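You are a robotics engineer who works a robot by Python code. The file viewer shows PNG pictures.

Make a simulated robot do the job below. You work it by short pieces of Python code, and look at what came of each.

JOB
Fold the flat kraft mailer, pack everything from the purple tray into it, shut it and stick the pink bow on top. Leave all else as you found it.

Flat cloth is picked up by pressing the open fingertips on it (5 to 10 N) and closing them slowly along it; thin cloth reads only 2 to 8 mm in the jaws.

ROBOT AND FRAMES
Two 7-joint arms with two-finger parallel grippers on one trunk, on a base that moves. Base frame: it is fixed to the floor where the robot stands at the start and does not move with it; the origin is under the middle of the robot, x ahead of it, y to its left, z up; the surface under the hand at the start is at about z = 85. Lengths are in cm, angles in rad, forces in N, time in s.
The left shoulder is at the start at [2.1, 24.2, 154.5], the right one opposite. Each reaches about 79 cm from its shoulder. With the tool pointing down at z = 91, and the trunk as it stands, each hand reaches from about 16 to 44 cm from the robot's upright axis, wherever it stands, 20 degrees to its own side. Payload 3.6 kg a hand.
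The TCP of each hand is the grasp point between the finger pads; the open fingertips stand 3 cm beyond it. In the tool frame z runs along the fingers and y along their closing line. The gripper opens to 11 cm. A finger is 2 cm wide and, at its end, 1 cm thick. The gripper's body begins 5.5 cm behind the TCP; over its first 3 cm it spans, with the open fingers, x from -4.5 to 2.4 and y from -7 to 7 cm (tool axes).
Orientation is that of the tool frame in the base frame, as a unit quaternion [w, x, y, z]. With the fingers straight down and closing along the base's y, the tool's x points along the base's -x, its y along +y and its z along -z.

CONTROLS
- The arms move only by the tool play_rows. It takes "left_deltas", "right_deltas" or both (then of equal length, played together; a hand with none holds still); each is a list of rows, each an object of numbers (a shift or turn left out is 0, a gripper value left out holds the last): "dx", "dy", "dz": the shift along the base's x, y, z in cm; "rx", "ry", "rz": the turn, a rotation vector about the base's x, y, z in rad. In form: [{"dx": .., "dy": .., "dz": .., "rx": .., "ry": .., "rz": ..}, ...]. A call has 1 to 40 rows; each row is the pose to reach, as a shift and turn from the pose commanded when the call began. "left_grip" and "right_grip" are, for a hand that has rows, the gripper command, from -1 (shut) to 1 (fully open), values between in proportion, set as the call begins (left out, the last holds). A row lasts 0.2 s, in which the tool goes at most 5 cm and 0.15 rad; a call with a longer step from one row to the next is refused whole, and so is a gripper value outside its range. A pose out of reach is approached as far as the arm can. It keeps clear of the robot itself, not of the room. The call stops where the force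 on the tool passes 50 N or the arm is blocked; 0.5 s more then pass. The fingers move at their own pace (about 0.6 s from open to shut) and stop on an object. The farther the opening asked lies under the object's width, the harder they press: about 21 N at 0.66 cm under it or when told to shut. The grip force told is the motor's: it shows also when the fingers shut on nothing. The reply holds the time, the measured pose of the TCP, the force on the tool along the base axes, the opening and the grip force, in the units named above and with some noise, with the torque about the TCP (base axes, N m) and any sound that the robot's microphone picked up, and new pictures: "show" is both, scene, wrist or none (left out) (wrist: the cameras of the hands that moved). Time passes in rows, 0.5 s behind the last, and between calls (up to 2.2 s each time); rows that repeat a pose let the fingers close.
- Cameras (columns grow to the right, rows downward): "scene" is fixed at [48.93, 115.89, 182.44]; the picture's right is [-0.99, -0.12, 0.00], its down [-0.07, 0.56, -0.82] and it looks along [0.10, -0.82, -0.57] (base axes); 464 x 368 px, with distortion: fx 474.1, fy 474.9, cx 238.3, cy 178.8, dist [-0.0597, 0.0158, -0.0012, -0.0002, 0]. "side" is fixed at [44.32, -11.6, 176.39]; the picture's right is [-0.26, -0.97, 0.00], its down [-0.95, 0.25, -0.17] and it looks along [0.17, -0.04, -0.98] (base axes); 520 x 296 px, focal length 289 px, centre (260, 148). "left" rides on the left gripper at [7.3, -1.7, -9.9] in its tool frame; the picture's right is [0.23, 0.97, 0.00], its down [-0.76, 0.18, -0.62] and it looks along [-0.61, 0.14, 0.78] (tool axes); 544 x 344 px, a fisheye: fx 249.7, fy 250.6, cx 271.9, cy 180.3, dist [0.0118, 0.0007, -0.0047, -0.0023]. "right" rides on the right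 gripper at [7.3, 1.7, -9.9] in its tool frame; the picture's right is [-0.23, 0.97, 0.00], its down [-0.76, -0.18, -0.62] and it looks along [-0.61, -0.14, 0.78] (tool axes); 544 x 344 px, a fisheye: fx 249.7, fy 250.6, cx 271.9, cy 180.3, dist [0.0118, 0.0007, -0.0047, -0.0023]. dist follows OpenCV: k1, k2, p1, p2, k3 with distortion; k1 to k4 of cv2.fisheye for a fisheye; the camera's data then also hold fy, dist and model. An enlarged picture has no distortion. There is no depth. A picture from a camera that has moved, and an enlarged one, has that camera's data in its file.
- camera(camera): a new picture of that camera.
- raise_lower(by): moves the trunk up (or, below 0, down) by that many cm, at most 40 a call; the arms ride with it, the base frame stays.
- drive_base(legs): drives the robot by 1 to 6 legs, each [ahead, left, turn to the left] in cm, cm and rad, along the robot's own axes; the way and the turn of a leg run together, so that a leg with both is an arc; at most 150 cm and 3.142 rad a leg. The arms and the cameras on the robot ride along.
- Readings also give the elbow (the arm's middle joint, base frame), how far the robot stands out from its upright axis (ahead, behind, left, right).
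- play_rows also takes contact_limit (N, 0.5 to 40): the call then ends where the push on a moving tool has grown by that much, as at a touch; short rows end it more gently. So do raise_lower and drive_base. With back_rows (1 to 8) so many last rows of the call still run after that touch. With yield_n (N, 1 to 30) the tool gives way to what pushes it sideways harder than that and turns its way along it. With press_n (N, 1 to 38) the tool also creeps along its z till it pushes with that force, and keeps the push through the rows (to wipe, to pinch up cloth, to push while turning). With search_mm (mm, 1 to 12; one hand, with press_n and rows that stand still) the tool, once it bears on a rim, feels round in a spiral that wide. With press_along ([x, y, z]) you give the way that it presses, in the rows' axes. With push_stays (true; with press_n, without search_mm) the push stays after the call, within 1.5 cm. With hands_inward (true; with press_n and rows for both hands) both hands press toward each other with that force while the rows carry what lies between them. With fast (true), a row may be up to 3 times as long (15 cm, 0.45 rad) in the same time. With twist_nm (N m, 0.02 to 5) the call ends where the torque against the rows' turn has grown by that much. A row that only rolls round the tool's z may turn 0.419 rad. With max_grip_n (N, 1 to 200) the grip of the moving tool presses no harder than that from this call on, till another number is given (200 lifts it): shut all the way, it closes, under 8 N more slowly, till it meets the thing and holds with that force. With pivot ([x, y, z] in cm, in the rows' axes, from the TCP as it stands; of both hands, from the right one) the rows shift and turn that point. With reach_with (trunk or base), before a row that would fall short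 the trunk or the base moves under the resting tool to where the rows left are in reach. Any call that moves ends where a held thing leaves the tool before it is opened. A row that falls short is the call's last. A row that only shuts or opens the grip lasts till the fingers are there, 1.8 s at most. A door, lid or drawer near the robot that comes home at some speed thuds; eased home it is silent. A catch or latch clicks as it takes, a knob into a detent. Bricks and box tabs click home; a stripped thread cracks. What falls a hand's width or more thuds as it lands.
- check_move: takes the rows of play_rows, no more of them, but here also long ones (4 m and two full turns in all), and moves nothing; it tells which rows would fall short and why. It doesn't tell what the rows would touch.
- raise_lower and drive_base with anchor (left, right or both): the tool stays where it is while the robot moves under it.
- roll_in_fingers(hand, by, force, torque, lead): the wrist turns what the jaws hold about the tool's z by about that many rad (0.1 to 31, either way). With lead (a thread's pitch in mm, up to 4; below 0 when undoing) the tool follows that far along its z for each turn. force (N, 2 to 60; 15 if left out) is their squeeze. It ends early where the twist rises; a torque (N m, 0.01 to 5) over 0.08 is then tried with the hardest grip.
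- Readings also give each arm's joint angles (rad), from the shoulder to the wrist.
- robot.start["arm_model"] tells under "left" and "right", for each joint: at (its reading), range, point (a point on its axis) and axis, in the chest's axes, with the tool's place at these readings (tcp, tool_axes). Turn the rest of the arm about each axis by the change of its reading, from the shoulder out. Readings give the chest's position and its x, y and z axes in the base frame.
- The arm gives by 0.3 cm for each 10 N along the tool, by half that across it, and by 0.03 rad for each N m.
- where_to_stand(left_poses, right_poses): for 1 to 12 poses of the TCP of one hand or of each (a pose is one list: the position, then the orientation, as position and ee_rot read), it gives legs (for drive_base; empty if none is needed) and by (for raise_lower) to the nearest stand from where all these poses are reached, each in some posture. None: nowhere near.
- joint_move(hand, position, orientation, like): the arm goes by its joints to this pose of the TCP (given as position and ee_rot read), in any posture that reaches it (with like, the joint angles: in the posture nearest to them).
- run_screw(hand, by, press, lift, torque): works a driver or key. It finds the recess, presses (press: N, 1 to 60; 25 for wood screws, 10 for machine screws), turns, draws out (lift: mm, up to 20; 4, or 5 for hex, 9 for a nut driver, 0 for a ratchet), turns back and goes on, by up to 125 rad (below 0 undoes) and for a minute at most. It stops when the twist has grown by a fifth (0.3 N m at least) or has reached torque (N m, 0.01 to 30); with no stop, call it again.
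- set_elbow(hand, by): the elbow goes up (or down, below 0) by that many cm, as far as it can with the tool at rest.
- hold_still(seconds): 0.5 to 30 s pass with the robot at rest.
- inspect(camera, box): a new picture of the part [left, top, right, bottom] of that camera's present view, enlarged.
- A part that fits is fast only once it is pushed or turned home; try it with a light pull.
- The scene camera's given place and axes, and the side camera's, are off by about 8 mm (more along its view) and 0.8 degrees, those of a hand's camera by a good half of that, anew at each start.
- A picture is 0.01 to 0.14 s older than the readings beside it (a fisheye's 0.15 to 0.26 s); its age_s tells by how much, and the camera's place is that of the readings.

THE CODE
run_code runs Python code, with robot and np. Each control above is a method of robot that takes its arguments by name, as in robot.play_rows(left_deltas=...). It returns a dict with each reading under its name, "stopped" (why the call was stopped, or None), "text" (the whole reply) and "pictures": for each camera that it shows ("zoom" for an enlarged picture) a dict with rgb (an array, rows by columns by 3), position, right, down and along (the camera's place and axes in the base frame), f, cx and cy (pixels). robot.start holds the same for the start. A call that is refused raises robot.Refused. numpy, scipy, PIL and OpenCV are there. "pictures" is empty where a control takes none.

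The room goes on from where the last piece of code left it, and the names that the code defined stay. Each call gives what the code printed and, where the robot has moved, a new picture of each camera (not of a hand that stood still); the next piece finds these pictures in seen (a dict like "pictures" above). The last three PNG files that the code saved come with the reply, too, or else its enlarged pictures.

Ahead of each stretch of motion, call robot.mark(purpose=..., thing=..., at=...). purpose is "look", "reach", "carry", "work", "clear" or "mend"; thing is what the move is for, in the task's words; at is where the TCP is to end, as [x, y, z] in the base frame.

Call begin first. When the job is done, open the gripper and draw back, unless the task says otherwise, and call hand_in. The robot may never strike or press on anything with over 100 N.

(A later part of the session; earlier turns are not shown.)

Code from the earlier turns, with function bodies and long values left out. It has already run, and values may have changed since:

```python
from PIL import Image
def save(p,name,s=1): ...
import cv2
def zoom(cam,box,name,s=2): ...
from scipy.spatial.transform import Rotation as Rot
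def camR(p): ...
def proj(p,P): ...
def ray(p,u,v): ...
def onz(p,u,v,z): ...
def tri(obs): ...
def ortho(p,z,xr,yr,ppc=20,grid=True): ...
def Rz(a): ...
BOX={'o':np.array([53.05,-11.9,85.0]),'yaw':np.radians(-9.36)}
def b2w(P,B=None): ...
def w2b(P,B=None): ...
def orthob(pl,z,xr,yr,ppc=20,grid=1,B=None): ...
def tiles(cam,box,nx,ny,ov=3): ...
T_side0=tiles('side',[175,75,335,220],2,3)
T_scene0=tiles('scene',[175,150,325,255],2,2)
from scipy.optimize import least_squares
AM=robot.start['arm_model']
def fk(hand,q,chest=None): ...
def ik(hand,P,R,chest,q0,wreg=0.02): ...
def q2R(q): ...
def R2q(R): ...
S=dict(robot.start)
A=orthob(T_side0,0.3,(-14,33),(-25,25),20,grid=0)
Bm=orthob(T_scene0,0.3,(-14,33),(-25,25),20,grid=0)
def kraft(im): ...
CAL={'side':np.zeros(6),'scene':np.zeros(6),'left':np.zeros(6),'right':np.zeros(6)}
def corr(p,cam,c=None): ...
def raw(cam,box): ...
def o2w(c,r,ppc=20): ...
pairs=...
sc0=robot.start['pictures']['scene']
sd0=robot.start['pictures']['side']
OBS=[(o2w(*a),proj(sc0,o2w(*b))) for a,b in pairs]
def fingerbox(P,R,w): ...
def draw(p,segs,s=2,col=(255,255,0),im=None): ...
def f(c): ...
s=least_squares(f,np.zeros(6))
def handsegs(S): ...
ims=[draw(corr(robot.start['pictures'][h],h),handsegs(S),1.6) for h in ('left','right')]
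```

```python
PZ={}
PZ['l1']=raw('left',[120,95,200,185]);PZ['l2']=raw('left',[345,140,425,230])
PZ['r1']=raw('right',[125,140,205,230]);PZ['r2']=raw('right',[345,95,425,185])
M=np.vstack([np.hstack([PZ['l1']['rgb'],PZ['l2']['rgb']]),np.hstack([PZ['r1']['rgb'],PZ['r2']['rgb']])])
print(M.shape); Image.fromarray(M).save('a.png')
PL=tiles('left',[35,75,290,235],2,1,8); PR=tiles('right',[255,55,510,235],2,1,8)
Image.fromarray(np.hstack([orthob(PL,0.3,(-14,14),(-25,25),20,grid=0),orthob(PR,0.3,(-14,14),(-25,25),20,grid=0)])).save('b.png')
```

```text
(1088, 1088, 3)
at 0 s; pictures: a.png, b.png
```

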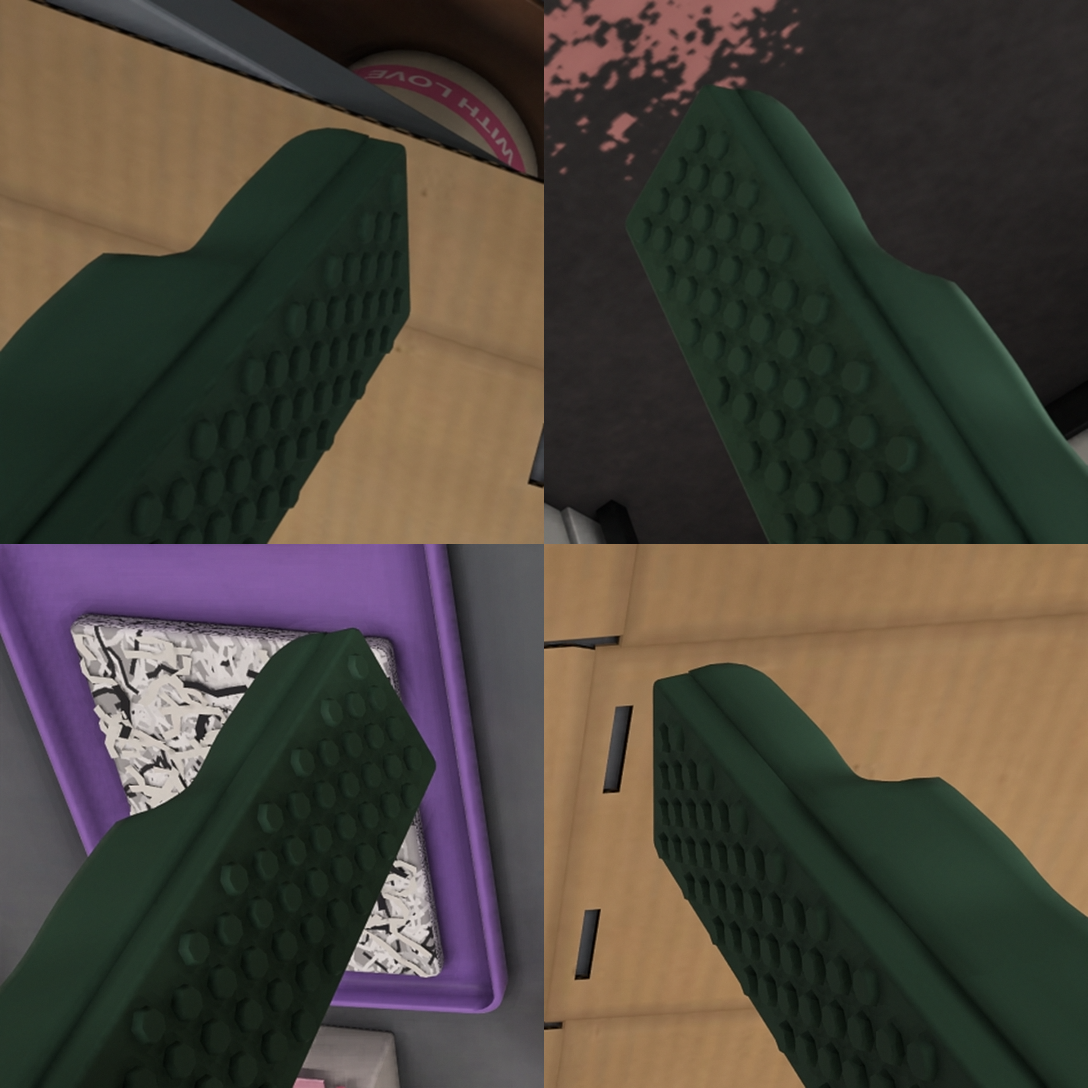

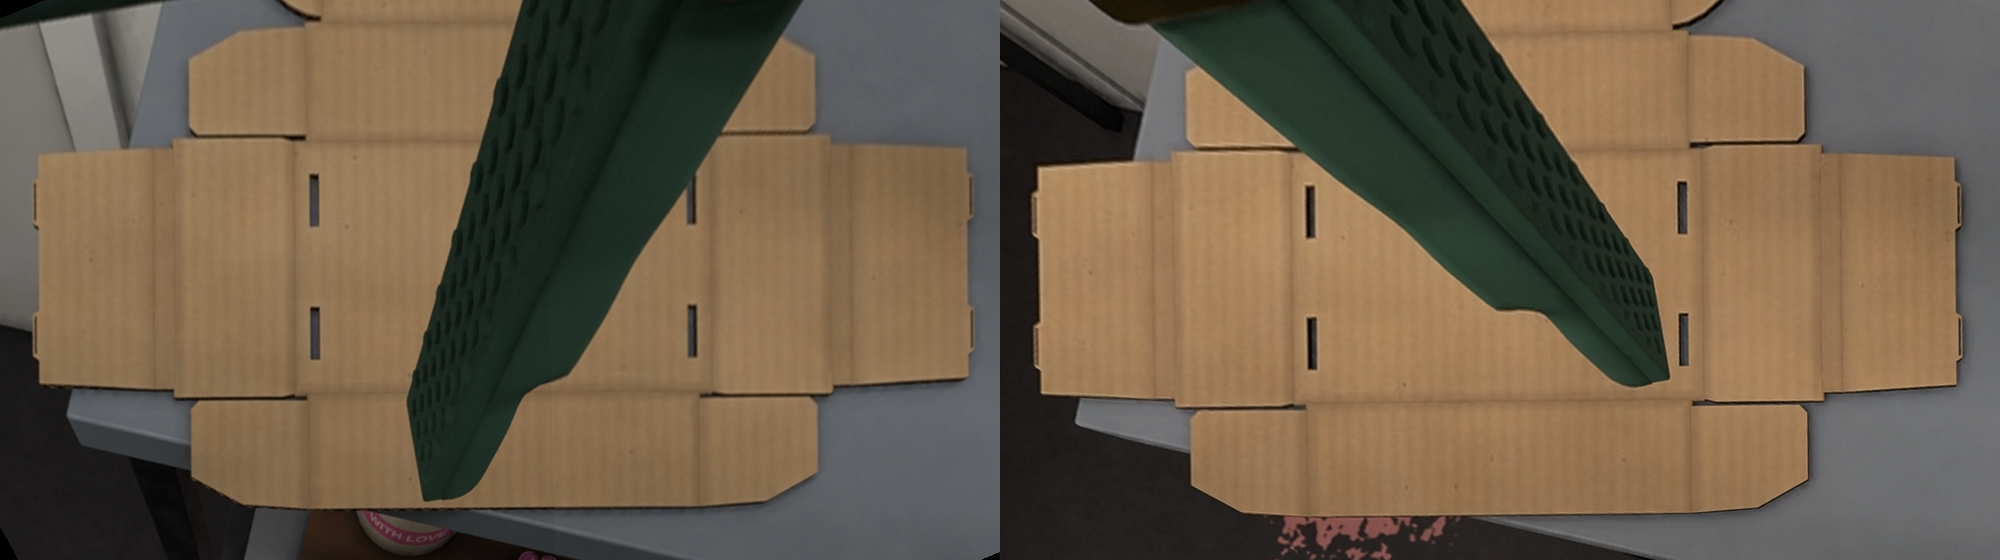

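```python
L0=robot.start['pictures']['left']; R0=robot.start['pictures']['right']
def o2w2(c,r): return b2w([14-r/20,25-c/20,0.3])
feat={ # model pt : side, scene, left, right
(30.5,9.97):((301,52),(358,78),None,None),(30.5,-9.97):((699.5,52),(766,82),None,None),
(25.4,15.09):((199,153),(258,179),None,None),(25.4,-15.09):((802,153),(872,185),None,None),
(3.26,9.26):((316,596),(372,625),(314,201),(310.5,212)),(-3.26,9.26):((316,727),(371.5,756.5),(315,333),(311.5,343.5)),
(3.26,-9.26):((686.5,596),(750,629.5),None,(682.5,207.5)),(-3.26,-9.26):((686.5,726.5),(749.5,761),(692,331),(683.5,339.5)),
(5.62,22.8):((45,549),(98,575),(39,155),(38,167)),(-5.62,22.8):((45,774),(96,801),(39,383),(41,394)),
(5.62,-22.8):((957,549),None,(967,148),(955,158)),(-5.62,-22.8):((957,773),None,(969,378),(957,385)),
(-10.24,-15.35):((808,866),(873,903),(818,471),(809,479)),(-10.24,15.35):((194,866),(245,897),(191,477),(191,485))}
OB=[]
for m,(a,b,c,d) in feat.items():
    for cam,p,o,fn in (('side',sd0,a,o2w),('scene',sc0,b,o2w),('left',L0,c,o2w2),('right',R0,d,o2w2)):
        if o is not None: OB.append((cam,p,np.array(m),proj(p,fn(*o))))
FO=[('left','l1',(1,-1),(406,146)),('left','l1',(-1,-1),(409,312)),('left','l2',(1,1),(162,87)),('left','l2',(-1,1),(81,221)),
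    ('right','r1',(1,-1),(358,85)),('right','r1',(-1,-1),(436,221)),('right','r2',(1,1),(110,138)),('right','r2',(-1,1),(110,302))]
def tp(S,h,v): return np.array(S[h+'_position'])+q2R(S[h+'_ee_rot'])@np.array(v,float)
zA=raw('scene',[330,160,365,208]); zB=raw('scene',[315,88,350,133]); zC=raw('side',[310,195,370,235])
EXTRA=[('scene',zA,tp(S,'left',[0,6.4,2.95]),np.array([418,640])/2,(1.5,4)),('scene',zB,tp(S,'right',[0,6.4,2.95]),np.array([1316-928,685])/2,(1.5,4)),
       ('side',zC,tp(S,'right',[0,5.3,-5.5]),np.array([434.5,276.5])/2,(10,2))]
cams=['side','scene','left','right']
def resid(v):
    C={n:v[6*i:6*i+6] for i,n in enumerate(cams)}; x,y,z,yaw,sc,hx,dy,tz=v[24:32]; r=[]
    B={'o':np.array([x,y,z]),'yaw':yaw}
    for cam,p,m,uv in OB: r+=list((proj(corr(p,cam,C[cam]),b2w([m[0]*sc,m[1]*sc,0],B))-uv)/(0.2 if cam in('side','scene') else 0.4))
    for h,k,(sx,sy),uv in FO: r+=list((proj(corr(PZ[k],h,C[h]),tp(robot.start,h,[sx*hx,sy*(5.505+dy),tz]))-uv)/2.5)
    for cam,p,P,uv,sg in EXTRA: r+=list((proj(corr(p,cam,C[cam]),P)-uv)/sg)
    for n in cams: r+=list(C[n]/(np.array([.5,.5,1.0,.009,.009,.009])*(1 if n in('side','scene') else 0.55)))
    r+=[(z-85.2)/0.5,(hx-1)/0.1,dy/0.07,(tz-3)/0.05]
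    return np.array(r)
v0=np.r_[np.zeros(24),53,-11.9,85.2,np.radians(-9.36),1,1,0,3]
s=least_squares(resid,v0); v=s.x; np.set_printoptions(precision=3,suppress=True,linewidth=150)
print(v[:24].reshape(4,6),v[24:],np.degrees(v[27]),np.sqrt(np.mean(s.fun**2)),np.abs(s.fun).max())
print(np.sqrt(np.diag(np.linalg.inv(s.jac.T@s.jac)))[24:])
```

```text
[[-0.095 -0.272  0.827 -0.001 -0.    -0.001]
 [-0.448  0.369  0.817  0.006  0.013  0.   ]
 [-0.131 -0.182  1.083  0.002  0.007 -0.004]
 [ 0.372 -0.125  0.435  0.001  0.007 -0.008]] [ 53.453 -11.99   85.358  -0.164   0.991   0.955   0.099   2.972] -9.403511721798562 0.5697418168803965 1.9681833733629608
[0.064 0.042 0.11  0.001 0.002 0.013 0.041 0.048]
at 0 s; pictures: 045_zoom.png, 046_zoom.png, 047_zoom.png
```

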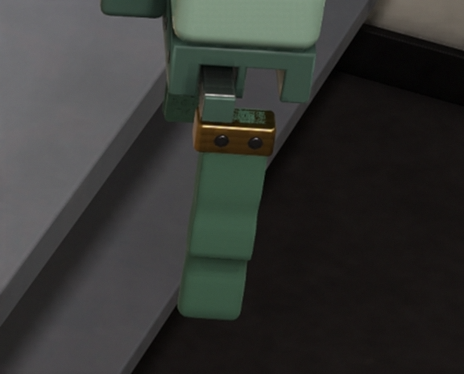

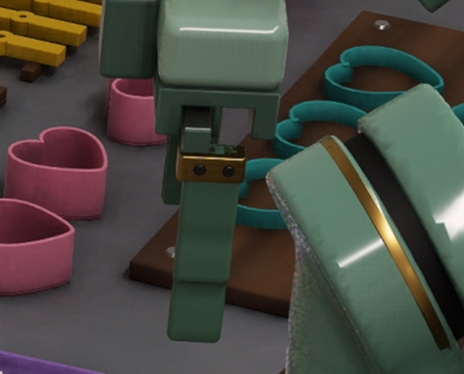

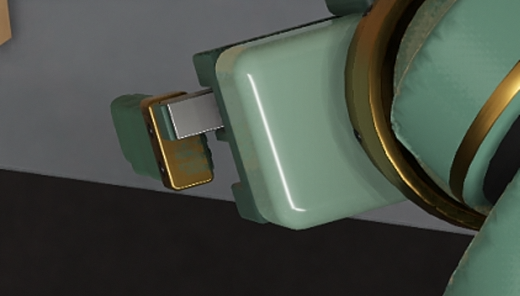

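```python
for i,n in enumerate(cams): CAL[n]=v[6*i:6*i+6].copy()
OLD=dict(BOX)
def oldpx(X,Y,z): 
    uv=proj(sd0,b2w([X,Y,0.3],OLD)); return onz(corr(sd0,'side'),uv[0],uv[1],z)
TC,TF,TL=oldpx(-7.1,21.4,85.2),oldpx(-13.9,-7.2,85.2),oldpx(33,12.0,85.2); print(TC,TF,TL)
BOX={'o':np.array([53.45,-11.99,85.2]),'yaw':v[27]}   # origin on the table top
TH=0.16; K=0.991
def ax(a,ang): return Rot.from_rotvec(np.array(a,float)*np.radians(ang)).as_matrix()
def panels(A):
    """A: dict of fold angles (deg). returns name->(Nx3 polygon in box frame, mid-thickness)"""
    g=lambda k:A.get(k,0.); out={}; T={}
    def add(name,par,pt,axis,poly):
        R0,t0=T[par] if par else (np.eye(3),np.array([0,0,TH/2]))
        p=np.r_[np.array(pt)*K,0]; Rl=ax(axis,g(name)); R=R0@Rl; t=R0@(p-Rl@p)+t0; T[name]=(R,t)
        out[name]=np.c_[np.array(poly)*K,np.zeros(len(poly))]@R.T+t
    rect=lambda a,b,c,d:[(a,c),(b,c),(b,d),(a,d)]
    add('base',None,(0,0),(0,0,0),rect(-6.2,6.2,-10.25,10.25))
    add('F','base',(-6.2,0),(0,1,0),rect(-6.2,-11.85,-9.62,9.62))
    add('B','base',(6.2,0),(0,-1,0),rect(6.2,12.07,-9.62,9.62))
    add('lid','B',(12.07,0),(0,-1,0),rect(12.07,24.75,-8.83,8.83))
    add('flap','lid',(24.75,0),(0,-1,0),rect(24.75,30.5,-9.97,9.97))
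    for s,n in ((1,'L'),(-1,'R')):
        m=lambda P:[(x,s*y) for x,y in P]
        add('eF'+n,'F',(0,s*9.62),(s,0,0),m([(-6.55,9.62),(-6.55,15.0),(-6.9,15.36),(-10.25,15.36),(-11.6,12.85),(-11.83,9.62)]))
        add('eB'+n,'B',(0,s*9.62),(s,0,0),m([(6.55,9.62),(6.55,15.0),(6.9,15.36),(10.25,15.36),(11.6,12.85),(11.83,9.62)]))
        add('w'+n,'lid',(0,s*8.83),(s,0,0),m([(12.35,8.83),(12.5,9.5),(12.9,10.4),(13.6,11.3),(15.3,12.6),(17.4,13.7),(22.7,13.7),(23.25,12.4),(23.65,10.6),(23.8,8.83)]))
        add('c'+n,'flap',(0,s*9.97),(s,0,0),m([(25.0,9.97),(25.4,15.09),(27.0,14.65),(28.1,14.0),(29.0,13.15),(29.65,12.1),(30.0,11.0),(30.1,9.97)]))
        add('o'+n,'base',(0,s*10.25),(s,0,0),m(rect(-6.35,6.35,10.25,16.1)))
        add('s'+n,'o'+n,(0,s*16.1),(s,0,0),m(rect(-5.9,5.9,16.1,17.1)))
        add('i'+n,'s'+n,(0,s*17.1),(s,0,0),m([(-5.9,17.1),(5.9,17.1),(5.62,22.8),(-5.62,22.8)]))
    return out
def boxsegs(A,B=None):
    sg=[]
    for n,P in panels(A).items():
        W=b2w(P,B); sg+=[(W[i],W[(i+1)%len(W)]) for i in range(len(W))]
    for sx in (1,-1):
        for sy in (1,-1):
            W=b2w(np.array([[sx*x*K,sy*y*K,TH] for x,y in ((1.96,9.02),(4.56,9.02),(4.56,9.5),(1.96,9.5))]),B); sg+=[(W[i],W[(i+1)%4]) for i in range(4)]
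    return sg
def toolR(az,el,roll=0):
    """fingers point to azimuth az (deg, from +X to +Y), el deg below horizontal; roll 0: camera on the upper/far side, 180: camera on near side"""
    a,e=np.radians(az),np.radians(el)
    z=np.array([np.cos(a)*np.cos(e),np.sin(a)*np.cos(e),-np.sin(e)]); x=np.array([np.cos(a)*np.sin(e),np.sin(a)*np.sin(e),np.cos(e)])
    return np.c_[x,np.cross(z,x),z]@ax((0,0,1),roll)
def pose(tip,Rb,B=None,pt=(0,0,3)):
    B=B or BOX; R=Rz(B['yaw'])@Rb; return (b2w(tip,B)-R@np.array(pt,float),R)
def chest(x,y,h,z): return (np.array([x,y,z]),Rz(np.radians(h)))
B1={'o':np.array([53.5,-5.5,85.2]),'yaw':np.radians(3)}
Lp=[('pre',pose((15,17,-1.5),toolR(-80,0),B1)),('under',pose((15,9.8,-1.5),toolR(-85,0),B1)),('up',pose((10,7.5,7),toolR(-90,0),B1)),('over',pose((4.3,7.5,5),toolR(-90,15),B1)),
    ('ear',pose((2.5,7.5,3),toolR(-100,20),B1)),('fw',pose((-10.5,6,-1.5),toolR(-60,15),B1)),('fw2',pose((-4.5,6,4.5),toolR(-60,25),B1)),('sw',pose((0,20,-1.5),toolR(-90,20),B1)),('sw2',pose((0,11,10),toolR(-90,40),B1)),('sw3',pose((0,6,6),toolR(-90,70),B1)),('sw4',pose((0,8,2),toolR(-90,90),B1))]
Rp=[('pin0',pose((1,-3,0.16),toolR(0,50,180),pt=(1,0,3))),('pin1',pose((1,-3,0.16),toolR(0,50,180),B1,pt=(1,0,3))),('pin2',pose((1,-3,0.16),toolR(0,80,180),B1,pt=(1,0,3)))]
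for st in ((15,3,-17,126),(15,0,-17,130)):
    print(st); ch=chest(*st)
    for h,PP in (('left',Lp),('right',Rp)):
        q=np.array(S[h+'_joint angles'])
        for n,(P,R) in PP:
            q,e=ik(h,P,R,ch,q); pts=fk(h,q,ch)[2]
            print(h,n,round(e,2),q.round(2),'elbow',pts[3].round(0),'wrist',pts[5].round(0))
```

```text
[50.068 10.159 85.2  ] [ 38.753 -16.74   85.2  ] [87.833 -5.571 85.2  ]
(15, 3, -17, 126)
left pre 0.0 [ 0.35  0.17  0.5   0.76  2.16 -1.9   1.76] elbow [38. 28. 98.] wrist [63. 34. 84.]
left under 0.0 [ 0.46  0.11  0.43  0.62  2.06 -1.84  1.67] elbow [ 41.  25. 100.] wrist [65. 27. 84.]
left up 0.0 [ 0.2   0.04  0.28  1.33  2.13 -1.82  2.11] elbow [33. 25. 96.] wrist [62. 24. 92.]
left over 0.0 [ 0.01  0.02  0.22  1.69  1.86 -1.78  2.29] elbow [27. 26. 95.] wrist [56. 23. 96.]
left ear 0.0 [ 0.06  0.1   0.13  1.61  1.92 -1.9   2.31] elbow [30. 27. 95.] wrist [58. 23. 96.]
left fw 0.0 [-0.69 -0.37  0.1   1.97  1.56 -1.05  1.62] elbow [  5.  20. 102.] wrist [31. 18. 89.]
left fw2 0.0 [-0.53 -0.38  0.07  2.24  1.09 -1.27  2.28] elbow [  9.  18. 100.] wrist [38. 17. 99.]
left sw 0.0 [-0.22  0.26  0.29  1.64  2.08 -1.76  2.07] elbow [23. 35. 96.] wrist [51. 35. 91.]
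left sw2 0.0 [-0.02  0.32 -0.01  2.19  1.69 -1.9   2.96] elbow [29. 34. 96.] wrist [ 52.  22. 109.]
left sw3 1.64 [ 0.12 -0.38 -0.02  2.05  1.02 -2.62  2.98] elbow [26. 13. 98.] wrist [ 52.   8. 111.]
left sw4 1.44 [ 0.14 -0.38 -0.13  1.87  0.69 -2.63  2.98] elbow [27. 12. 98.] wrist [ 52.   3. 108.]
right pin0 0.0 [-0.11 -0.33 -0.3   1.91  2.36  1.4   2.77] elbow [ 13. -10.  97.] wrist [ 41. -13. 103.]
right pin1 0.0 [-0.09 -0.33 -0.41  1.85  2.43  1.4   2.68] elbow [ 13. -10.  97.] wrist [ 41.  -9. 103.]
right pin2 0.0 [ 0.32 -0.34 -0.41  1.52  2.16  2.21  2.44] elbow [ 24. -13.  99.] wrist [ 52.  -9. 107.]
(15, 0, -17, 130)
left pre 0.8 [ 0.54  0.34  0.35  0.19  2.29 -1.91  1.43] elbow [ 44.  28. 106.] wrist [62. 34. 85.]
left under 1.23 [ 0.59  0.24  0.28  0.19  2.2  -1.81  1.39] elbow [ 45.  25. 107.] wrist [64. 27. 85.]
left up 0.0 [ 0.2   0.18  0.17  1.14  2.28 -1.75  1.91] elbow [ 34.  26. 101.] wrist [62. 24. 92.]
left over 0.0 [-0.02  0.17  0.14  1.55  1.97 -1.63  2.1 ] elbow [28. 27. 99.] wrist [56. 23. 96.]
left ear 0.0 [ 0.04  0.24  0.05  1.47  2.   -1.75  2.11] elbow [ 30.  28. 100.] wrist [58. 23. 96.]
left fw 0.0 [-0.66 -0.12  0.02  1.82  1.78 -0.84  1.45] elbow [  7.  24. 104.] wrist [31. 18. 89.]
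left fw2 0.0 [-0.54 -0.23  0.11  2.12  1.22 -1.14  2.18] elbow [  9.  20. 102.] wrist [38. 17. 99.]
left sw 0.0 [-0.2   0.32  0.28  1.43  2.15 -1.76  1.9 ] elbow [ 24.  34. 101.] wrist [51. 35. 91.]
left sw2 0.0 [-0.12  0.34  0.06  2.1   1.69 -1.81  2.75] elbow [ 27.  33. 100.] wrist [ 52.  22. 109.]
left sw3 0.0 [ 0.09 -0.3   0.03  2.01  1.1  -2.61  2.98] elbow [ 26.  12. 101.] wrist [ 53.   8. 112.]
left sw4 0.0 [ 0.11 -0.29 -0.1   1.84  0.74 -2.58  2.98] elbow [ 27.  12. 101.] wrist [ 53.   2. 109.]
right pin0 0.0 [-0.15 -0.38 -0.3   1.77  2.35  1.2   2.89] elbow [ 12. -11. 101.] wrist [ 41. -13. 103.]
right pin1 0.0 [-0.13 -0.38 -0.41  1.7   2.42  1.19  2.79] elbow [ 12. -11. 101.] wrist [ 41.  -9. 103.]
right pin2 0.0 [ 0.29 -0.38 -0.43  1.37  2.25  1.99  2.62] elbow [ 24. -15. 103.] wrist [ 52.  -9. 107.]
at 0 s; pictures: none, as the robot has not moved
```

```python
CMD={}
def upd(r):
    for k,val in r.items():
        if k not in('pictures',): S[k]=val
    return r
def meas(h): return np.array(S[h+'_position'],float),q2R(S[h+'_ee_rot'])
def chestnow(): return (np.array(S['chest position'],float),np.array(S['chest axes'],float).T)
def rep(r,hands=('left','right')):
    snd=[l for l in r['text'].split('\n') if any(w in l.lower() for w in('sound','click','heard','thud','short','stop'))]
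    print('t',r.get('time_s'),'stopped',r['stopped'],snd)
    for h in hands:
        P,R=meas(h); print(' ',h,'tip(box)',w2b(P+R@[0,0,3]).round(2),'F(box)',(np.array(S[h+'_contact_force'])@Rz(BOX['yaw'])).round(1),'w',S[h+'_grip_width'],'q',np.round(S[h+'_joint angles'],2),'elb',np.round(S[h+'_elbow']))
robot.mark(purpose='reach',thing='kraft mailer',at=[52,-15,88])
r=upd(robot.drive_base(legs=[[15.6,4.4,np.radians(-17)]]))
print(r['text'])
```

```text
time_s: 3.7
left_position: [50.42, -2.7, 107.25]
left_ee_rot: [0.0, 0.148, 0.989, 0.0]
left_contact_force: [-0.5, 0.2, 0.2]
left_torque: [-0.03, 0.01, -0.02]
left_grip_width: 11.01
left_finger_force: 0.1
left_joint angles: [0.194, -0.03, -0.59, 1.557, 0.829, -2.152, 1.346]
left_elbow: [32.49, 19.48, 124.24]
right_position: [43.28, -38.76, 108.84]
right_ee_rot: [0.0, 0.147, 0.989, 0.0]
right_contact_force: [0.1, -0.1, -0.1]
right_torque: [0.0, 0.01, -0.02]
right_grip_width: 11.02
right_finger_force: 0.1
right_joint angles: [0.176, -0.033, 0.253, 1.634, 2.257, 2.251, 2.072]
right_elbow: [18.81, -24.18, 124.33]
trunk travel left (down, up): [-65.8, 10.5]
robot x, y, heading: [15.89, 1.97, -0.296]
stands out: [43.9, 31.7, 30.3, 38.1]
chest position: [16.07, 2.03, 154.54]
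chest axes: [[0.9562, -0.2928, -0.0024], [0.2928, 0.9562, 0.0001], [0.0023, -0.0008, 1.0]]
at 4 s; pictures: scene, right, left, side
```

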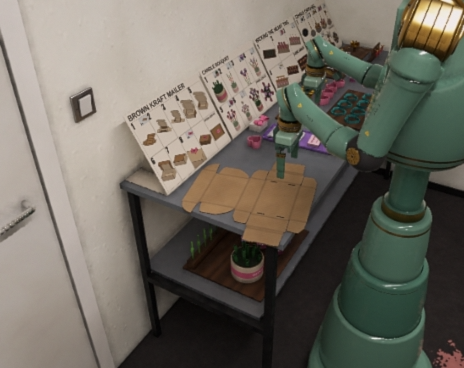

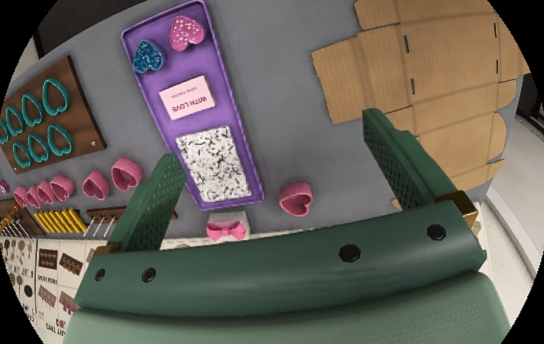

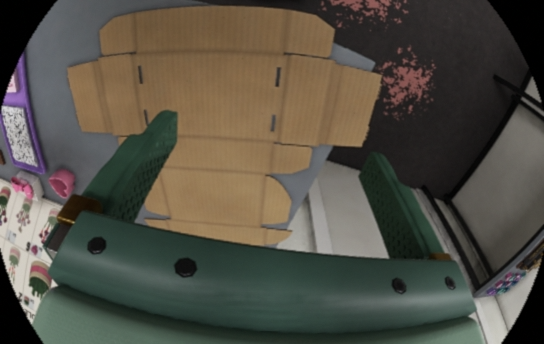

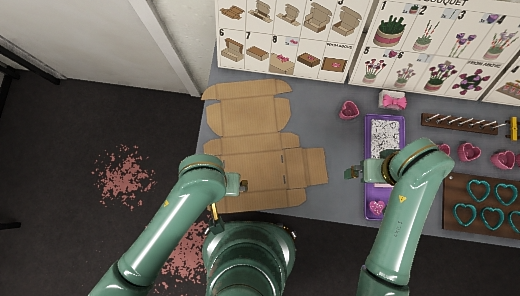

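```python
def Zm(cam,box): return corr(raw(cam,box),cam)
TRAY={'r_a':Zm('right',[115,0,240,125]),'r_b':Zm('right',[160,110,280,250]),'s_a':Zm('side',[355,85,425,165]),'s_b':Zm('side',[355,160,425,225]),'c_a':Zm('scene',[240,108,300,150])}
def ovl(cam,box,A=None,s=2,hands=True,B=None,p=None):
    p=p or Zm(cam,box); im=draw(p,boxsegs(A,B) if A is not None else [],s,(0,255,255))
    if hands: im=draw(p,handsegs(S),s,(255,255,0),im)
    return im
def show(name,*ims):
    h=max(i.shape[0] for i in ims)
    Image.fromarray(np.hstack([np.pad(i,((0,h-i.shape[0]),(0,0),(0,0))) for i in ims])).save(name+'.png')
show('a',ovl('left',[60,0,390,230],{},2,False))
# ---- motion helpers
def slerp(R0,R1,t): return Rot.from_rotvec(Rot.from_matrix(R1@R0.T).as_rotvec()*t).as_matrix()@R0
def ang(R0,R1): return float(np.linalg.norm(Rot.from_matrix(R1@R0.T).as_rotvec()))
def cmd(h):
    if h not in CMD: CMD[h]=meas(h)
    return CMD[h]
def plan(keys,v=4.0,w=0.13):
    """keys: hand->list of (P,R), equal length; v: cm per row (scalar or per leg)"""
    hs=list(keys); n=len(keys[hs[0]]); cur={h:cmd(h) for h in hs}; out={h:[] for h in hs}
    for i in range(n):
        vi=v[i] if np.ndim(v) else v
        m=max([1]+[int(np.ceil(max(np.linalg.norm(keys[h][i][0]-cur[h][0])/vi,ang(cur[h][1],keys[h][i][1])/w)-1e-6)) for h in hs])
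        for h in hs:
            P0,R0=cur[h]; P1,R1=keys[h][i]
            for k in range(1,m+1):
                t=k/m; R=slerp(R0,R1,t); tip=(P0+R0[:,2]*3)*(1-t)+(P1+R1[:,2]*3)*t
                out[h].append((tip-R[:,2]*3,R))
            cur[h]=keys[h][i]
    return out
def torows(h,path):
    P0,R0=cmd(h); rows=[]
    for P,R in path:
        d=P-P0; rv=Rot.from_matrix(R@R0.T).as_rotvec()
        rows.append(dict(zip(('dx','dy','dz','rx','ry','rz'),[round(float(x),4) for x in np.r_[d,rv]])))
    return rows
def check(paths): 
    r=robot.check_move(**{h+'_deltas':torows(h,p) for h,p in paths.items()}); print(r['text']); return r
def play(paths,quiet=False,**kw):
    r=upd(robot.play_rows(**{h+'_deltas':torows(h,p) for h,p in paths.items()},**kw))
    for h,p in paths.items():
        P,R=meas(h)
        if r['stopped'] or 'press_n' in kw or 'yield_n' in kw or np.linalg.norm(P-p[-1][0])>1.0: CMD[h]=(P,R); print('   [cmd reset to measured]',h,(P-p[-1][0]).round(2))
        else: CMD[h]=p[-1]
    if not quiet: rep(r,list(paths))
    return r
def grip(wd): return float(np.clip(wd/11*2-1,-1,1))
def up(p,dz): return (p[0]+np.array([0,0,dz]),p[1])
B1={'o':np.array([53.5,-5.5,85.2]),'yaw':np.radians(4)}
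print(toolR(-90,90,90).round(2),toolR(-90,90,-90).round(2))
DZ=28
pL=up(pose((15,17,-1.5),toolR(-80,0,-90),B1),DZ); pR=up(pose((0,-3,3),toolR(0,52,180),pt=(1,0,3)),DZ)
CMD.clear()
paths=plan({'left':[pL],'right':[pR]}); print(len(paths['left'])); _=check(paths)
```

```text
[[-1. -0.  0.]
 [-0.  1. -0.]
 [ 0. -0. -1.]] [[ 1. -0.  0.]
 [-0. -1. -0.]
 [ 0.  0. -1.]]
22
every row is in reach
at 4 s; pictures: scene, side, a.png
```

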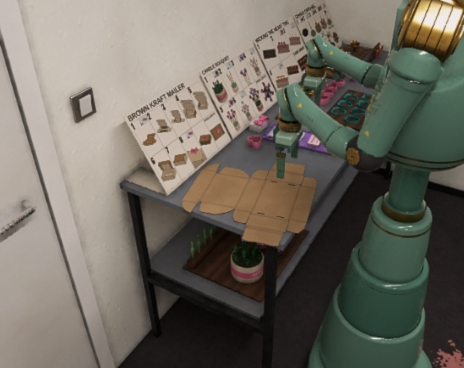

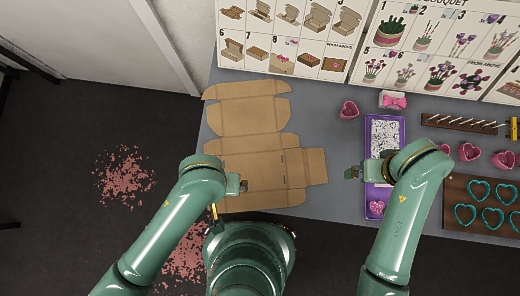

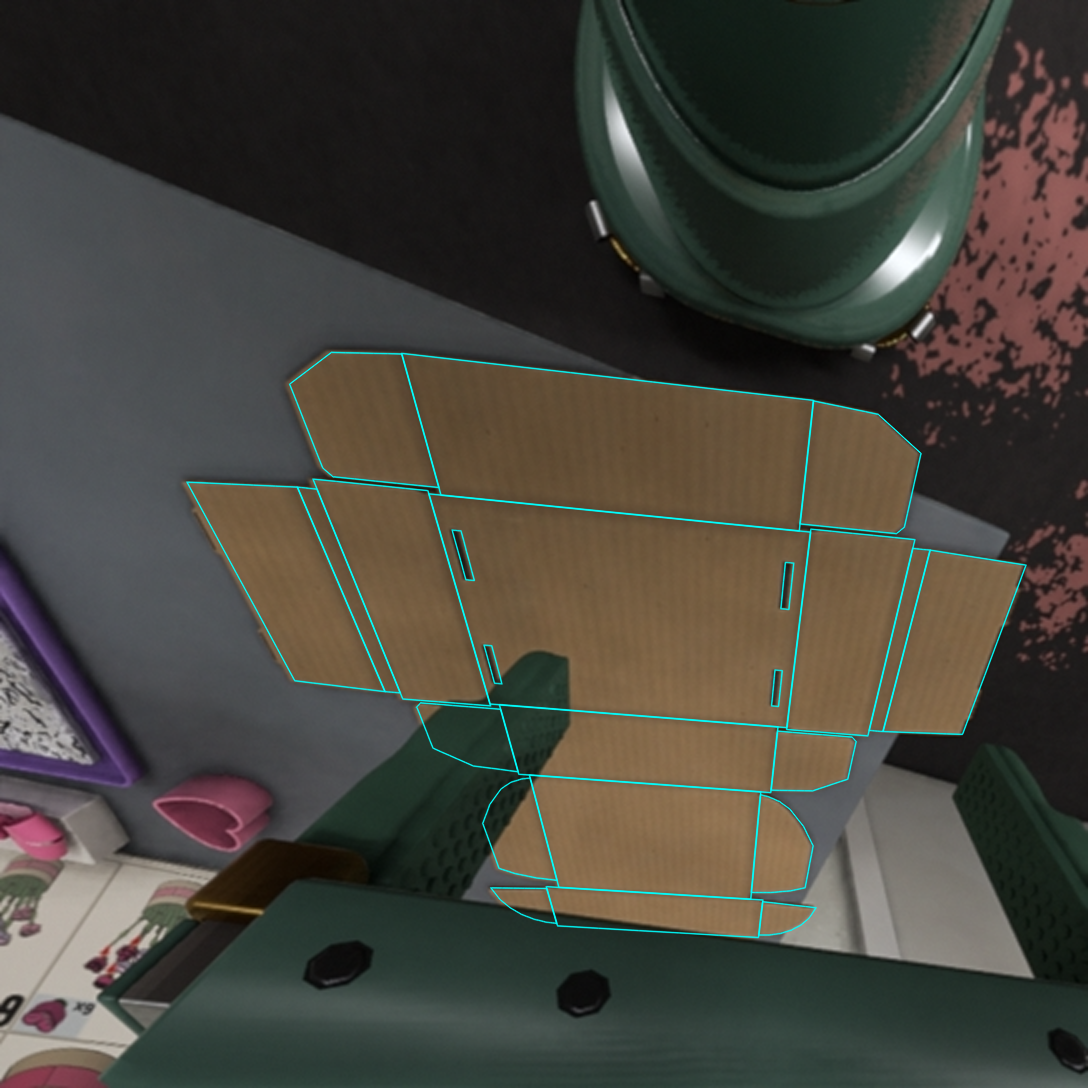

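```python
def handparts(h,w):
    sy=-1 if h=='left' else 1; Pp={}
    for s in (1,-1):
        Pp['tip%d'%s]=((0,s*(w/2+.5),1.95),(1,.5,1.05)); Pp['fin%d'%s]=((0,s*(w/2+.75),-1.65),(1.1,.75,2.55)); Pp['brk%d'%s]=((0,s*(w/2+.8),-4.85),(1.35,.9,.65))
    Pp['body']=((0,0,-8),(2.4,5.7,2.5)); Pp['aux']=((-3.5,0,-8.8),(1.1,2.4,2.4)); Pp['cam']=((8.0,sy*1.8,-10.8),(1.8,1.7,1.8)); Pp['arm']=((5,sy*1.2,-12),(2,.8,1))
    Pp['ring']=((0,0,-12.3),(3.4,3.4,1.8)); Pp['wrist']=((0,0,-19),(4.8,4.8,5))
    return Pp
from matplotlib.path import Path as MPath
def sample(poly,d=0.3):
    o=poly[0]; e1=poly[1]-o; e1/=np.linalg.norm(e1); n=np.cross(e1,poly[-1]-o); n/=np.linalg.norm(n); e2=np.cross(n,e1)
    uv=np.c_[(poly-o)@e1,(poly-o)@e2]; g=np.stack(np.meshgrid(np.arange(uv[:,0].min(),uv[:,0].max(),d),np.arange(uv[:,1].min(),uv[:,1].max(),d)),-1).reshape(-1,2)
    g=g[MPath(uv).contains_points(g)]; E=[np.linspace(poly[i],poly[(i+1)%len(poly)],int(np.linalg.norm(poly[i]-poly[(i+1)%len(poly)])/d)+2) for i in range(len(poly))]
    return np.vstack([o+g[:,:1]*e1+g[:,1:]*e2]+E)
def sdf(pts,c,hs):
    q=np.abs(pts-np.array(c))-np.array(hs); return np.linalg.norm(np.maximum(q,0),axis=1)+np.minimum(q.max(1),0)
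nF=np.array([-(TF-TC)[1],(TF-TC)[0]]); nF/=np.linalg.norm(nF); nL=np.array([(TL-TC)[1],-(TL-TC)[0]]); nL/=np.linalg.norm(nL)
def tabledist(P): 
    d=np.stack([-(P[:,:2]-TC[:2])@nF,-(P[:,:2]-TC[:2])@nL,P[:,2]-BOX['o'][2]],1); return np.linalg.norm(np.maximum(d,0),axis=1)+np.minimum(d.max(1),0)
def surf(c,hs):
    g=[np.linspace(-a,a,max(2,int(2*a/0.8)+1)) for a in hs]; return np.stack(np.meshgrid(*g),-1).reshape(-1,3)+np.array(c)
def clear(h,p,w,A,B=None,thr=0.8,other=None):
    P,R=p; res={}; parts=handparts(h,w)
    for n,poly in panels(A).items():
        pts=(b2w(sample(poly),B)-P)@R
        for k,(c,hs) in parts.items():
            d=sdf(pts,c,hs).min()-TH/2
            key=(k.rstrip('-1'),n)
            if d<thr: res[key]=min(res.get(key,9),d)
    for k,(c,hs) in parts.items():
        W=surf(c,hs)@R.T+P; d=tabledist(W).min()
        if d<thr: res[(k.rstrip('-1'),'TABLE')]=d
        if other:
            h2,(P2,R2),w2=other
            for k2,(c2,hs2) in handparts(h2,w2).items():
                d=sdf((W-P2)@R2,c2,hs2).min()
                if d<2.5: res[(k.rstrip('-1'),'H2'+k2.rstrip('-1'))]=d
    return ' '.join('%s/%s %.2f'%(a,b,d) for (a,b),d in sorted(res.items(),key=lambda x:x[1]))
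print(nF,nL)
pL0=pose((15,17,-1.5),toolR(-80,0,90),B1); pR0=pose((0,-3,3),toolR(0,52,180),pt=(1,0,3))
print(clear('left',pL0,0,{},B1,2),'|',clear('left',pose((15,10,-1.5),toolR(-85,0,90),B1),0,{},B1,2),'|',clear('right',pR0,3,{},None,3))
paths=plan({'left':[up(pL0,DZ)],'right':[up(pR0,DZ)]}); print(len(paths['left'])); rr=check(paths)
if 'every row' in rr['text']:
    robot.mark(purpose='reach',thing='kraft mailer',at=list(pR0[0]))
    play(paths,left_grip=-1,right_grip=grip(3))
```

```text
Traceback (most recent call last):
  File "code14", line 9, in <module>
    from matplotlib.path import Path as MPath
ModuleNotFoundError: No module named 'matplotlib'
at 4 s; pictures: none, as the robot has not moved
```

```python
def sample(poly,d=0.3):
    o=poly[0]; e1=poly[1]-o; e1/=np.linalg.norm(e1); n=np.cross(e1,poly[-1]-o); n/=np.linalg.norm(n); e2=np.cross(n,e1)
    uv=np.c_[(poly-o)@e1,(poly-o)@e2]; g=np.stack(np.meshgrid(np.arange(uv[:,0].min(),uv[:,0].max(),d),np.arange(uv[:,1].min(),uv[:,1].max(),d)),-1).reshape(-1,2)
    e=np.roll(uv,-1,0)-uv; cr=e[None,:,0]*(g[:,None,1]-uv[None,:,1])-e[None,:,1]*(g[:,None,0]-uv[None,:,0])
    g=g[(cr>=-0.02).all(1)]; E=[np.linspace(poly[i],poly[(i+1)%len(poly)],int(np.linalg.norm(poly[i]-poly[(i+1)%len(poly)])/d)+2) for i in range(len(poly))]
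    return np.vstack([o+g[:,:1]*e1+g[:,1:]*e2]+E)
def sdf(pts,c,hs):
    q=np.abs(pts-np.array(c))-np.array(hs); return np.linalg.norm(np.maximum(q,0),axis=1)+np.minimum(q.max(1),0)
nF=np.array([-(TF-TC)[1],(TF-TC)[0]]); nF/=np.linalg.norm(nF); nL=np.array([(TL-TC)[1],-(TL-TC)[0]]); nL/=np.linalg.norm(nL)
def tabledist(P): 
    d=np.stack([-(P[:,:2]-TC[:2])@nF,-(P[:,:2]-TC[:2])@nL,P[:,2]-BOX['o'][2]],1); return np.linalg.norm(np.maximum(d,0),axis=1)+np.minimum(d.max(1),0)
def surf(c,hs):
    g=[np.linspace(-a,a,max(2,int(2*a/0.8)+1)) for a in hs]; return np.stack(np.meshgrid(*g),-1).reshape(-1,3)+np.array(c)
def clear(h,p,w,A,B=None,thr=0.8,other=None):
    P,R=p; res={}; parts=handparts(h,w)
    for n,poly in panels(A).items():
        pts=(b2w(sample(poly),B)-P)@R
        for k,(c,hs) in parts.items():
            d=sdf(pts,c,hs).min()-TH/2
            key=(k.rstrip('-1'),n)
            if d<thr: res[key]=min(res.get(key,9),d)
    for k,(c,hs) in parts.items():
        W=surf(c,hs)@R.T+P; d=tabledist(W).min()
        if d<thr: res[(k.rstrip('-1'),'TABLE')]=min(d,res.get((k.rstrip('-1'),'TABLE'),9))
        if other:
            h2,(P2,R2),w2=other
            for k2,(c2,hs2) in handparts(h2,w2).items():
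                d=sdf((W-P2)@R2,c2,hs2).min(); key=(k.rstrip('-1'),'H2'+k2.rstrip('-1'))
                if d<2.5: res[key]=min(d,res.get(key,9))
    return ' '.join('%s/%s %.2f'%(a,b,d) for (a,b),d in sorted(res.items(),key=lambda x:x[1]))
print(nF,nL,{k:len(sample(p)) for k,p in panels({}).items()})
pL0=pose((15,17,-1.5),toolR(-80,0,90),B1); pR0=pose((0,-3,3),toolR(0,52,180),pt=(1,0,3))
print(clear('left',pL0,0,{},B1,2),'|',clear('left',pose((15,10,-1.5),toolR(-85,0,90),B1),0,{},B1,2),'|',clear('right',pR0,3,{},None,3))
paths=plan({'left':[up(pL0,DZ)],'right':[up(pR0,DZ)]}); print(len(paths['left'])); rr=check(paths)
if 'every row' in rr['text']:
    robot.mark(purpose='reach',thing='kraft mailer',at=[float(x) for x in pR0[0]])
    play(paths,left_grip=-1,right_grip=grip(3))
```

```text
[ 0.922 -0.388] [-0.385 -0.923] {'base': 3010, 'F': 1386, 'B': 1452, 'lid': 2684, 'flap': 1428, 'eFL': 390, 'eBL': 390, 'wL': 612, 'cL': 289, 'oL': 968, 'sL': 246, 'iL': 842, 'eFR': 390, 'eBR': 390, 'wR': 612, 'cR': 289, 'oR': 968, 'sR': 246, 'iR': 842}
 | cam/iL -1.45 fin/wL -0.00 tip/wL 0.50 tip/lid 1.22 arm/iL 1.36 | tip/base 2.84
13
every row is in reach
t 6.7 stopped None []
  left tip(box) [ 9.81 26.47 26.5 ] F(box) [-0.   0.2 -0.1] w 0.0 q [ 0.25  0.27  0.27  0.81  2.38 -1.76  0.1 ] elb [ 38.  30. 126.]
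  right tip(box) [ 0.86 -2.87 31.45] F(box) [-0.8  0.2  0.5] w 2.96 q [ 0.01 -0.04 -0.57  2.02  2.33  1.72  3.  ] elb [ 14. -20. 123.]
at 7 s; pictures: scene, right, left, side
```

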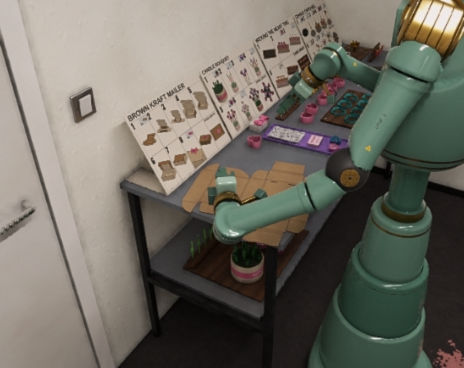

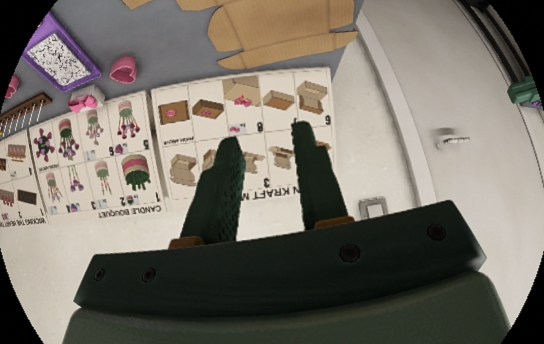

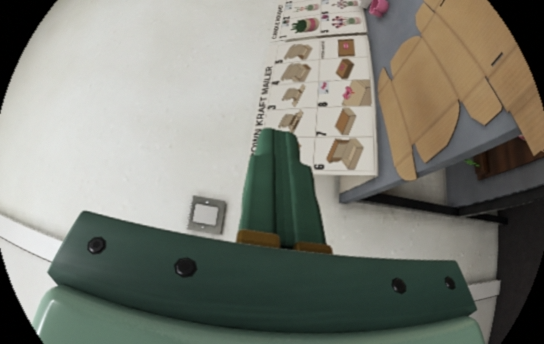

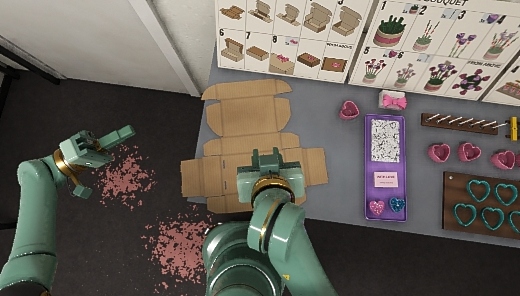

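```python
TRAY['s_c']=Zm('side',[355,160,425,225]); TRAY['c_b']=Zm('scene',[295,120,355,165]); TRAY['c_c']=Zm('scene',[262,112,322,157])
p=raw('right',[155,70,340,125]); im=np.ascontiguousarray(p['rgb'][::-1,::-1]); show('a',cv2.resize(im,None,fx=2.5,fy=2.5,interpolation=cv2.INTER_CUBIC)[220:-220])
r=upd(robot.raise_lower(by=-28)); CMD.clear(); rep(r); print(S['chest position'])
```

```text
t 10.6 stopped None []
  left tip(box) [ 9.69 26.51 -1.51] F(box) [-0.1  0.2  0.1] w 0.0 q [ 0.19  0.3   0.21  1.    2.44 -1.68  0.11] elb [37. 31. 97.]
  right tip(box) [ 0.9  -3.01  3.7 ] F(box) [-0.2 -1.2  0.7] w 2.96 q [ 0.01 -0.04 -0.59  2.11  2.27  1.74  2.98] elb [ 15. -20.  95.]
[18.92, 1.15, 126.4]
at 11 s; pictures: scene, right, left, side, a.png
```

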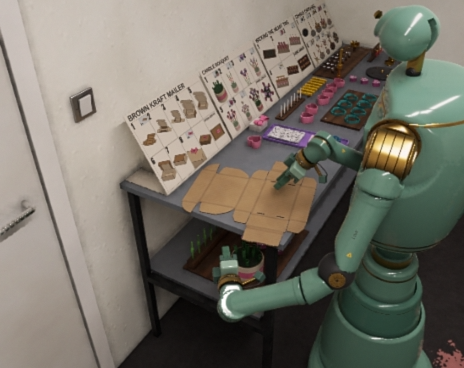

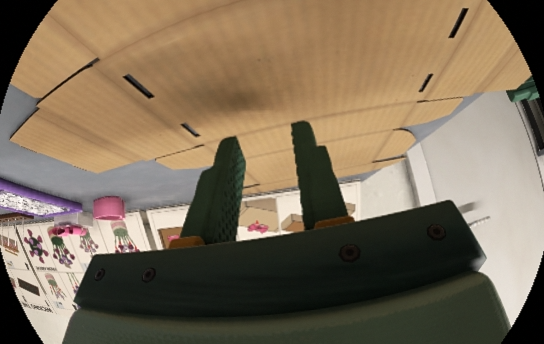

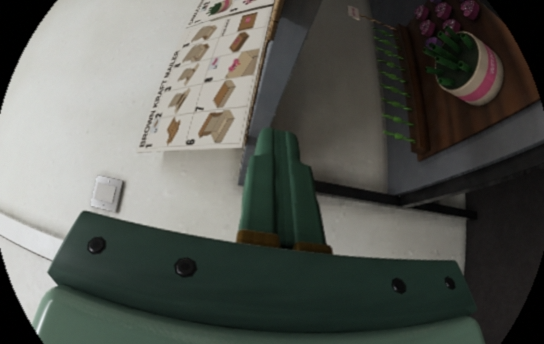

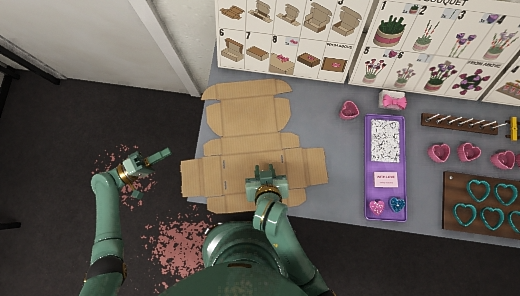

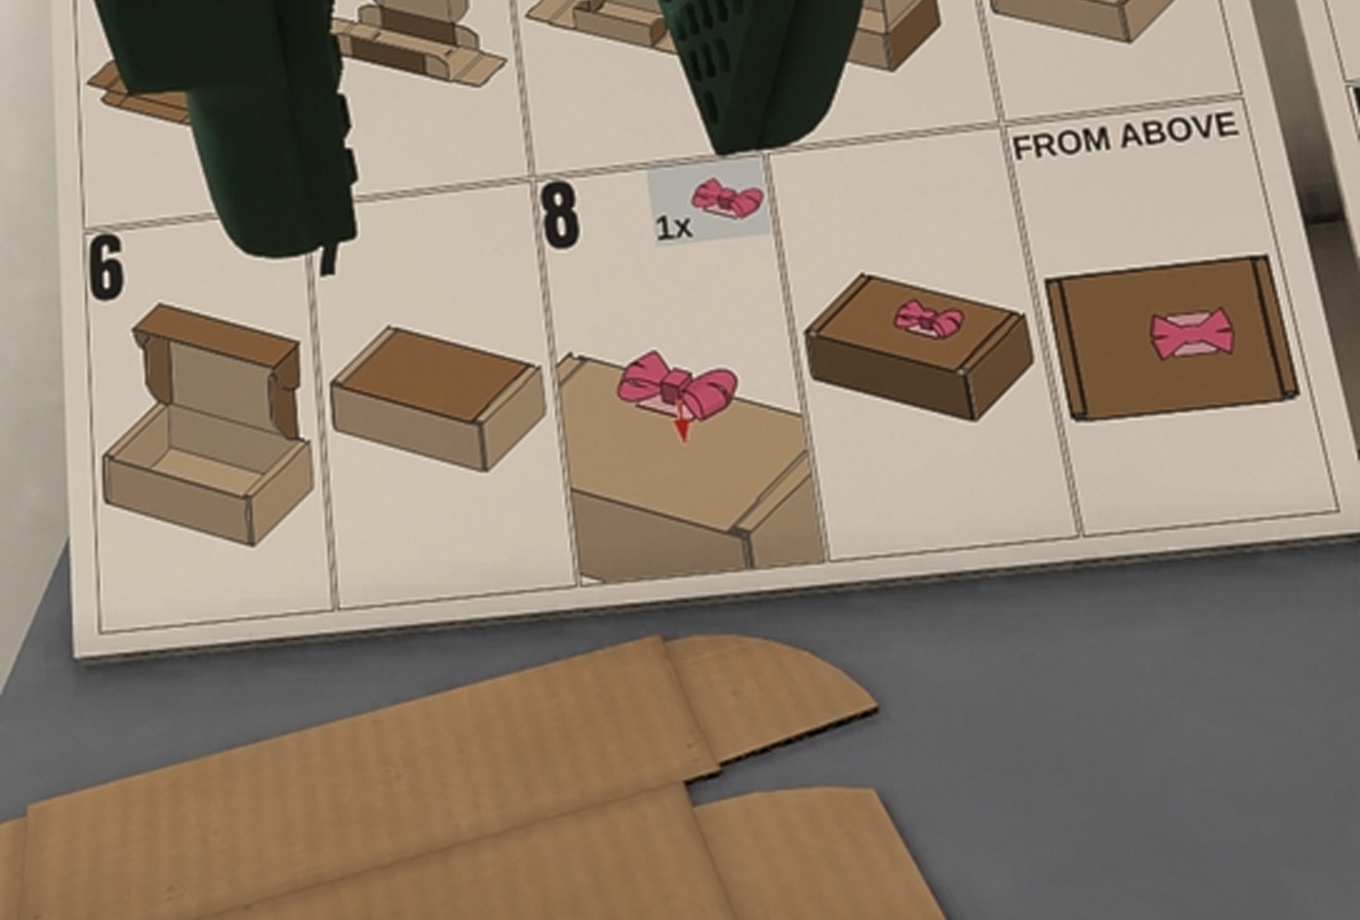

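```python
RP=toolR(0,52,180)
robot.mark(purpose='reach',thing='kraft mailer',at=[float(x) for x in pose((0,-3,0.16),RP,pt=(1,0,3))[0]])
paths=plan({'right':[pose((0,-3,0.9),RP,pt=(1,0,3)),pose((0,-3,-0.5),RP,pt=(1,0,3))]},v=[1.1,0.15])
r=play(paths,contact_limit=4); print(r['text'])
P,R=meas('right'); print(w2b(P+R@[1,0,3]))
```

```text
[cmd reset to measured] right [-0.1   0.06  1.43]
t 11.9 stopped None ["right hand out of reach, approached as far as the arm can: row 4 (row 4: the arm would meet the robot's body; short by 0.4 cm and 0.0 rad)"]
  right tip(box) [ 0.69 -2.96  1.55] F(box) [0.1 0.1 0.5] w 2.96 q [-0.03 -0.05 -0.57  2.06  2.3   1.63  3.02] elb [ 14. -19.  95.]
time_s: 11.9
left_position: [66.66, 15.49, 83.65]
left_ee_rot: [-0.087, 0.085, -0.701, 0.702]
left_contact_force: [-0.9, 0.5, -0.7]
left_torque: [0.05, 0.02, 0.0]
left_grip_width: 0.0
left_finger_force: 15.1
left_joint angles: [0.194, 0.3, 0.209, 0.991, 2.442, -1.686, 0.112]
left_elbow: [36.56, 31.36, 97.2]
right_position: [51.82, -14.72, 89.11]
right_ee_rot: [0.325, 0.079, 0.942, -0.026]
right_contact_force: [0.1, 0.1, 0.5]
right_torque: [0.0, 0.0, 0.02]
right_grip_width: 2.96
right_finger_force: 0.1
right_joint angles: [-0.03, -0.047, -0.572, 2.061, 2.302, 1.634, 3.016]
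right_elbow: [13.51, -19.29, 95.41]
right hand out of reach, approached as far as the arm can: row 4 (row 4: the arm would meet the robot's body; short by 0.4 cm and 0.0 rad)
right joints allow a turn about the tool's z of: [0.0, -6.283]
trunk travel left (down, up): [-37.8, 38.5]
robot x, y, heading: [15.87, 1.97, -0.296]
stands out: [46.9, 31.7, 49.9, 30.2]
chest position: [18.94, 1.14, 126.4]
chest axes: [[0.9527, -0.2914, -0.0868], [0.2925, 0.9563, -0.0001], [0.0831, -0.0253, 0.9962]]
[-0.1   -2.955  0.931]
at 12 s; pictures: scene, right, side
```

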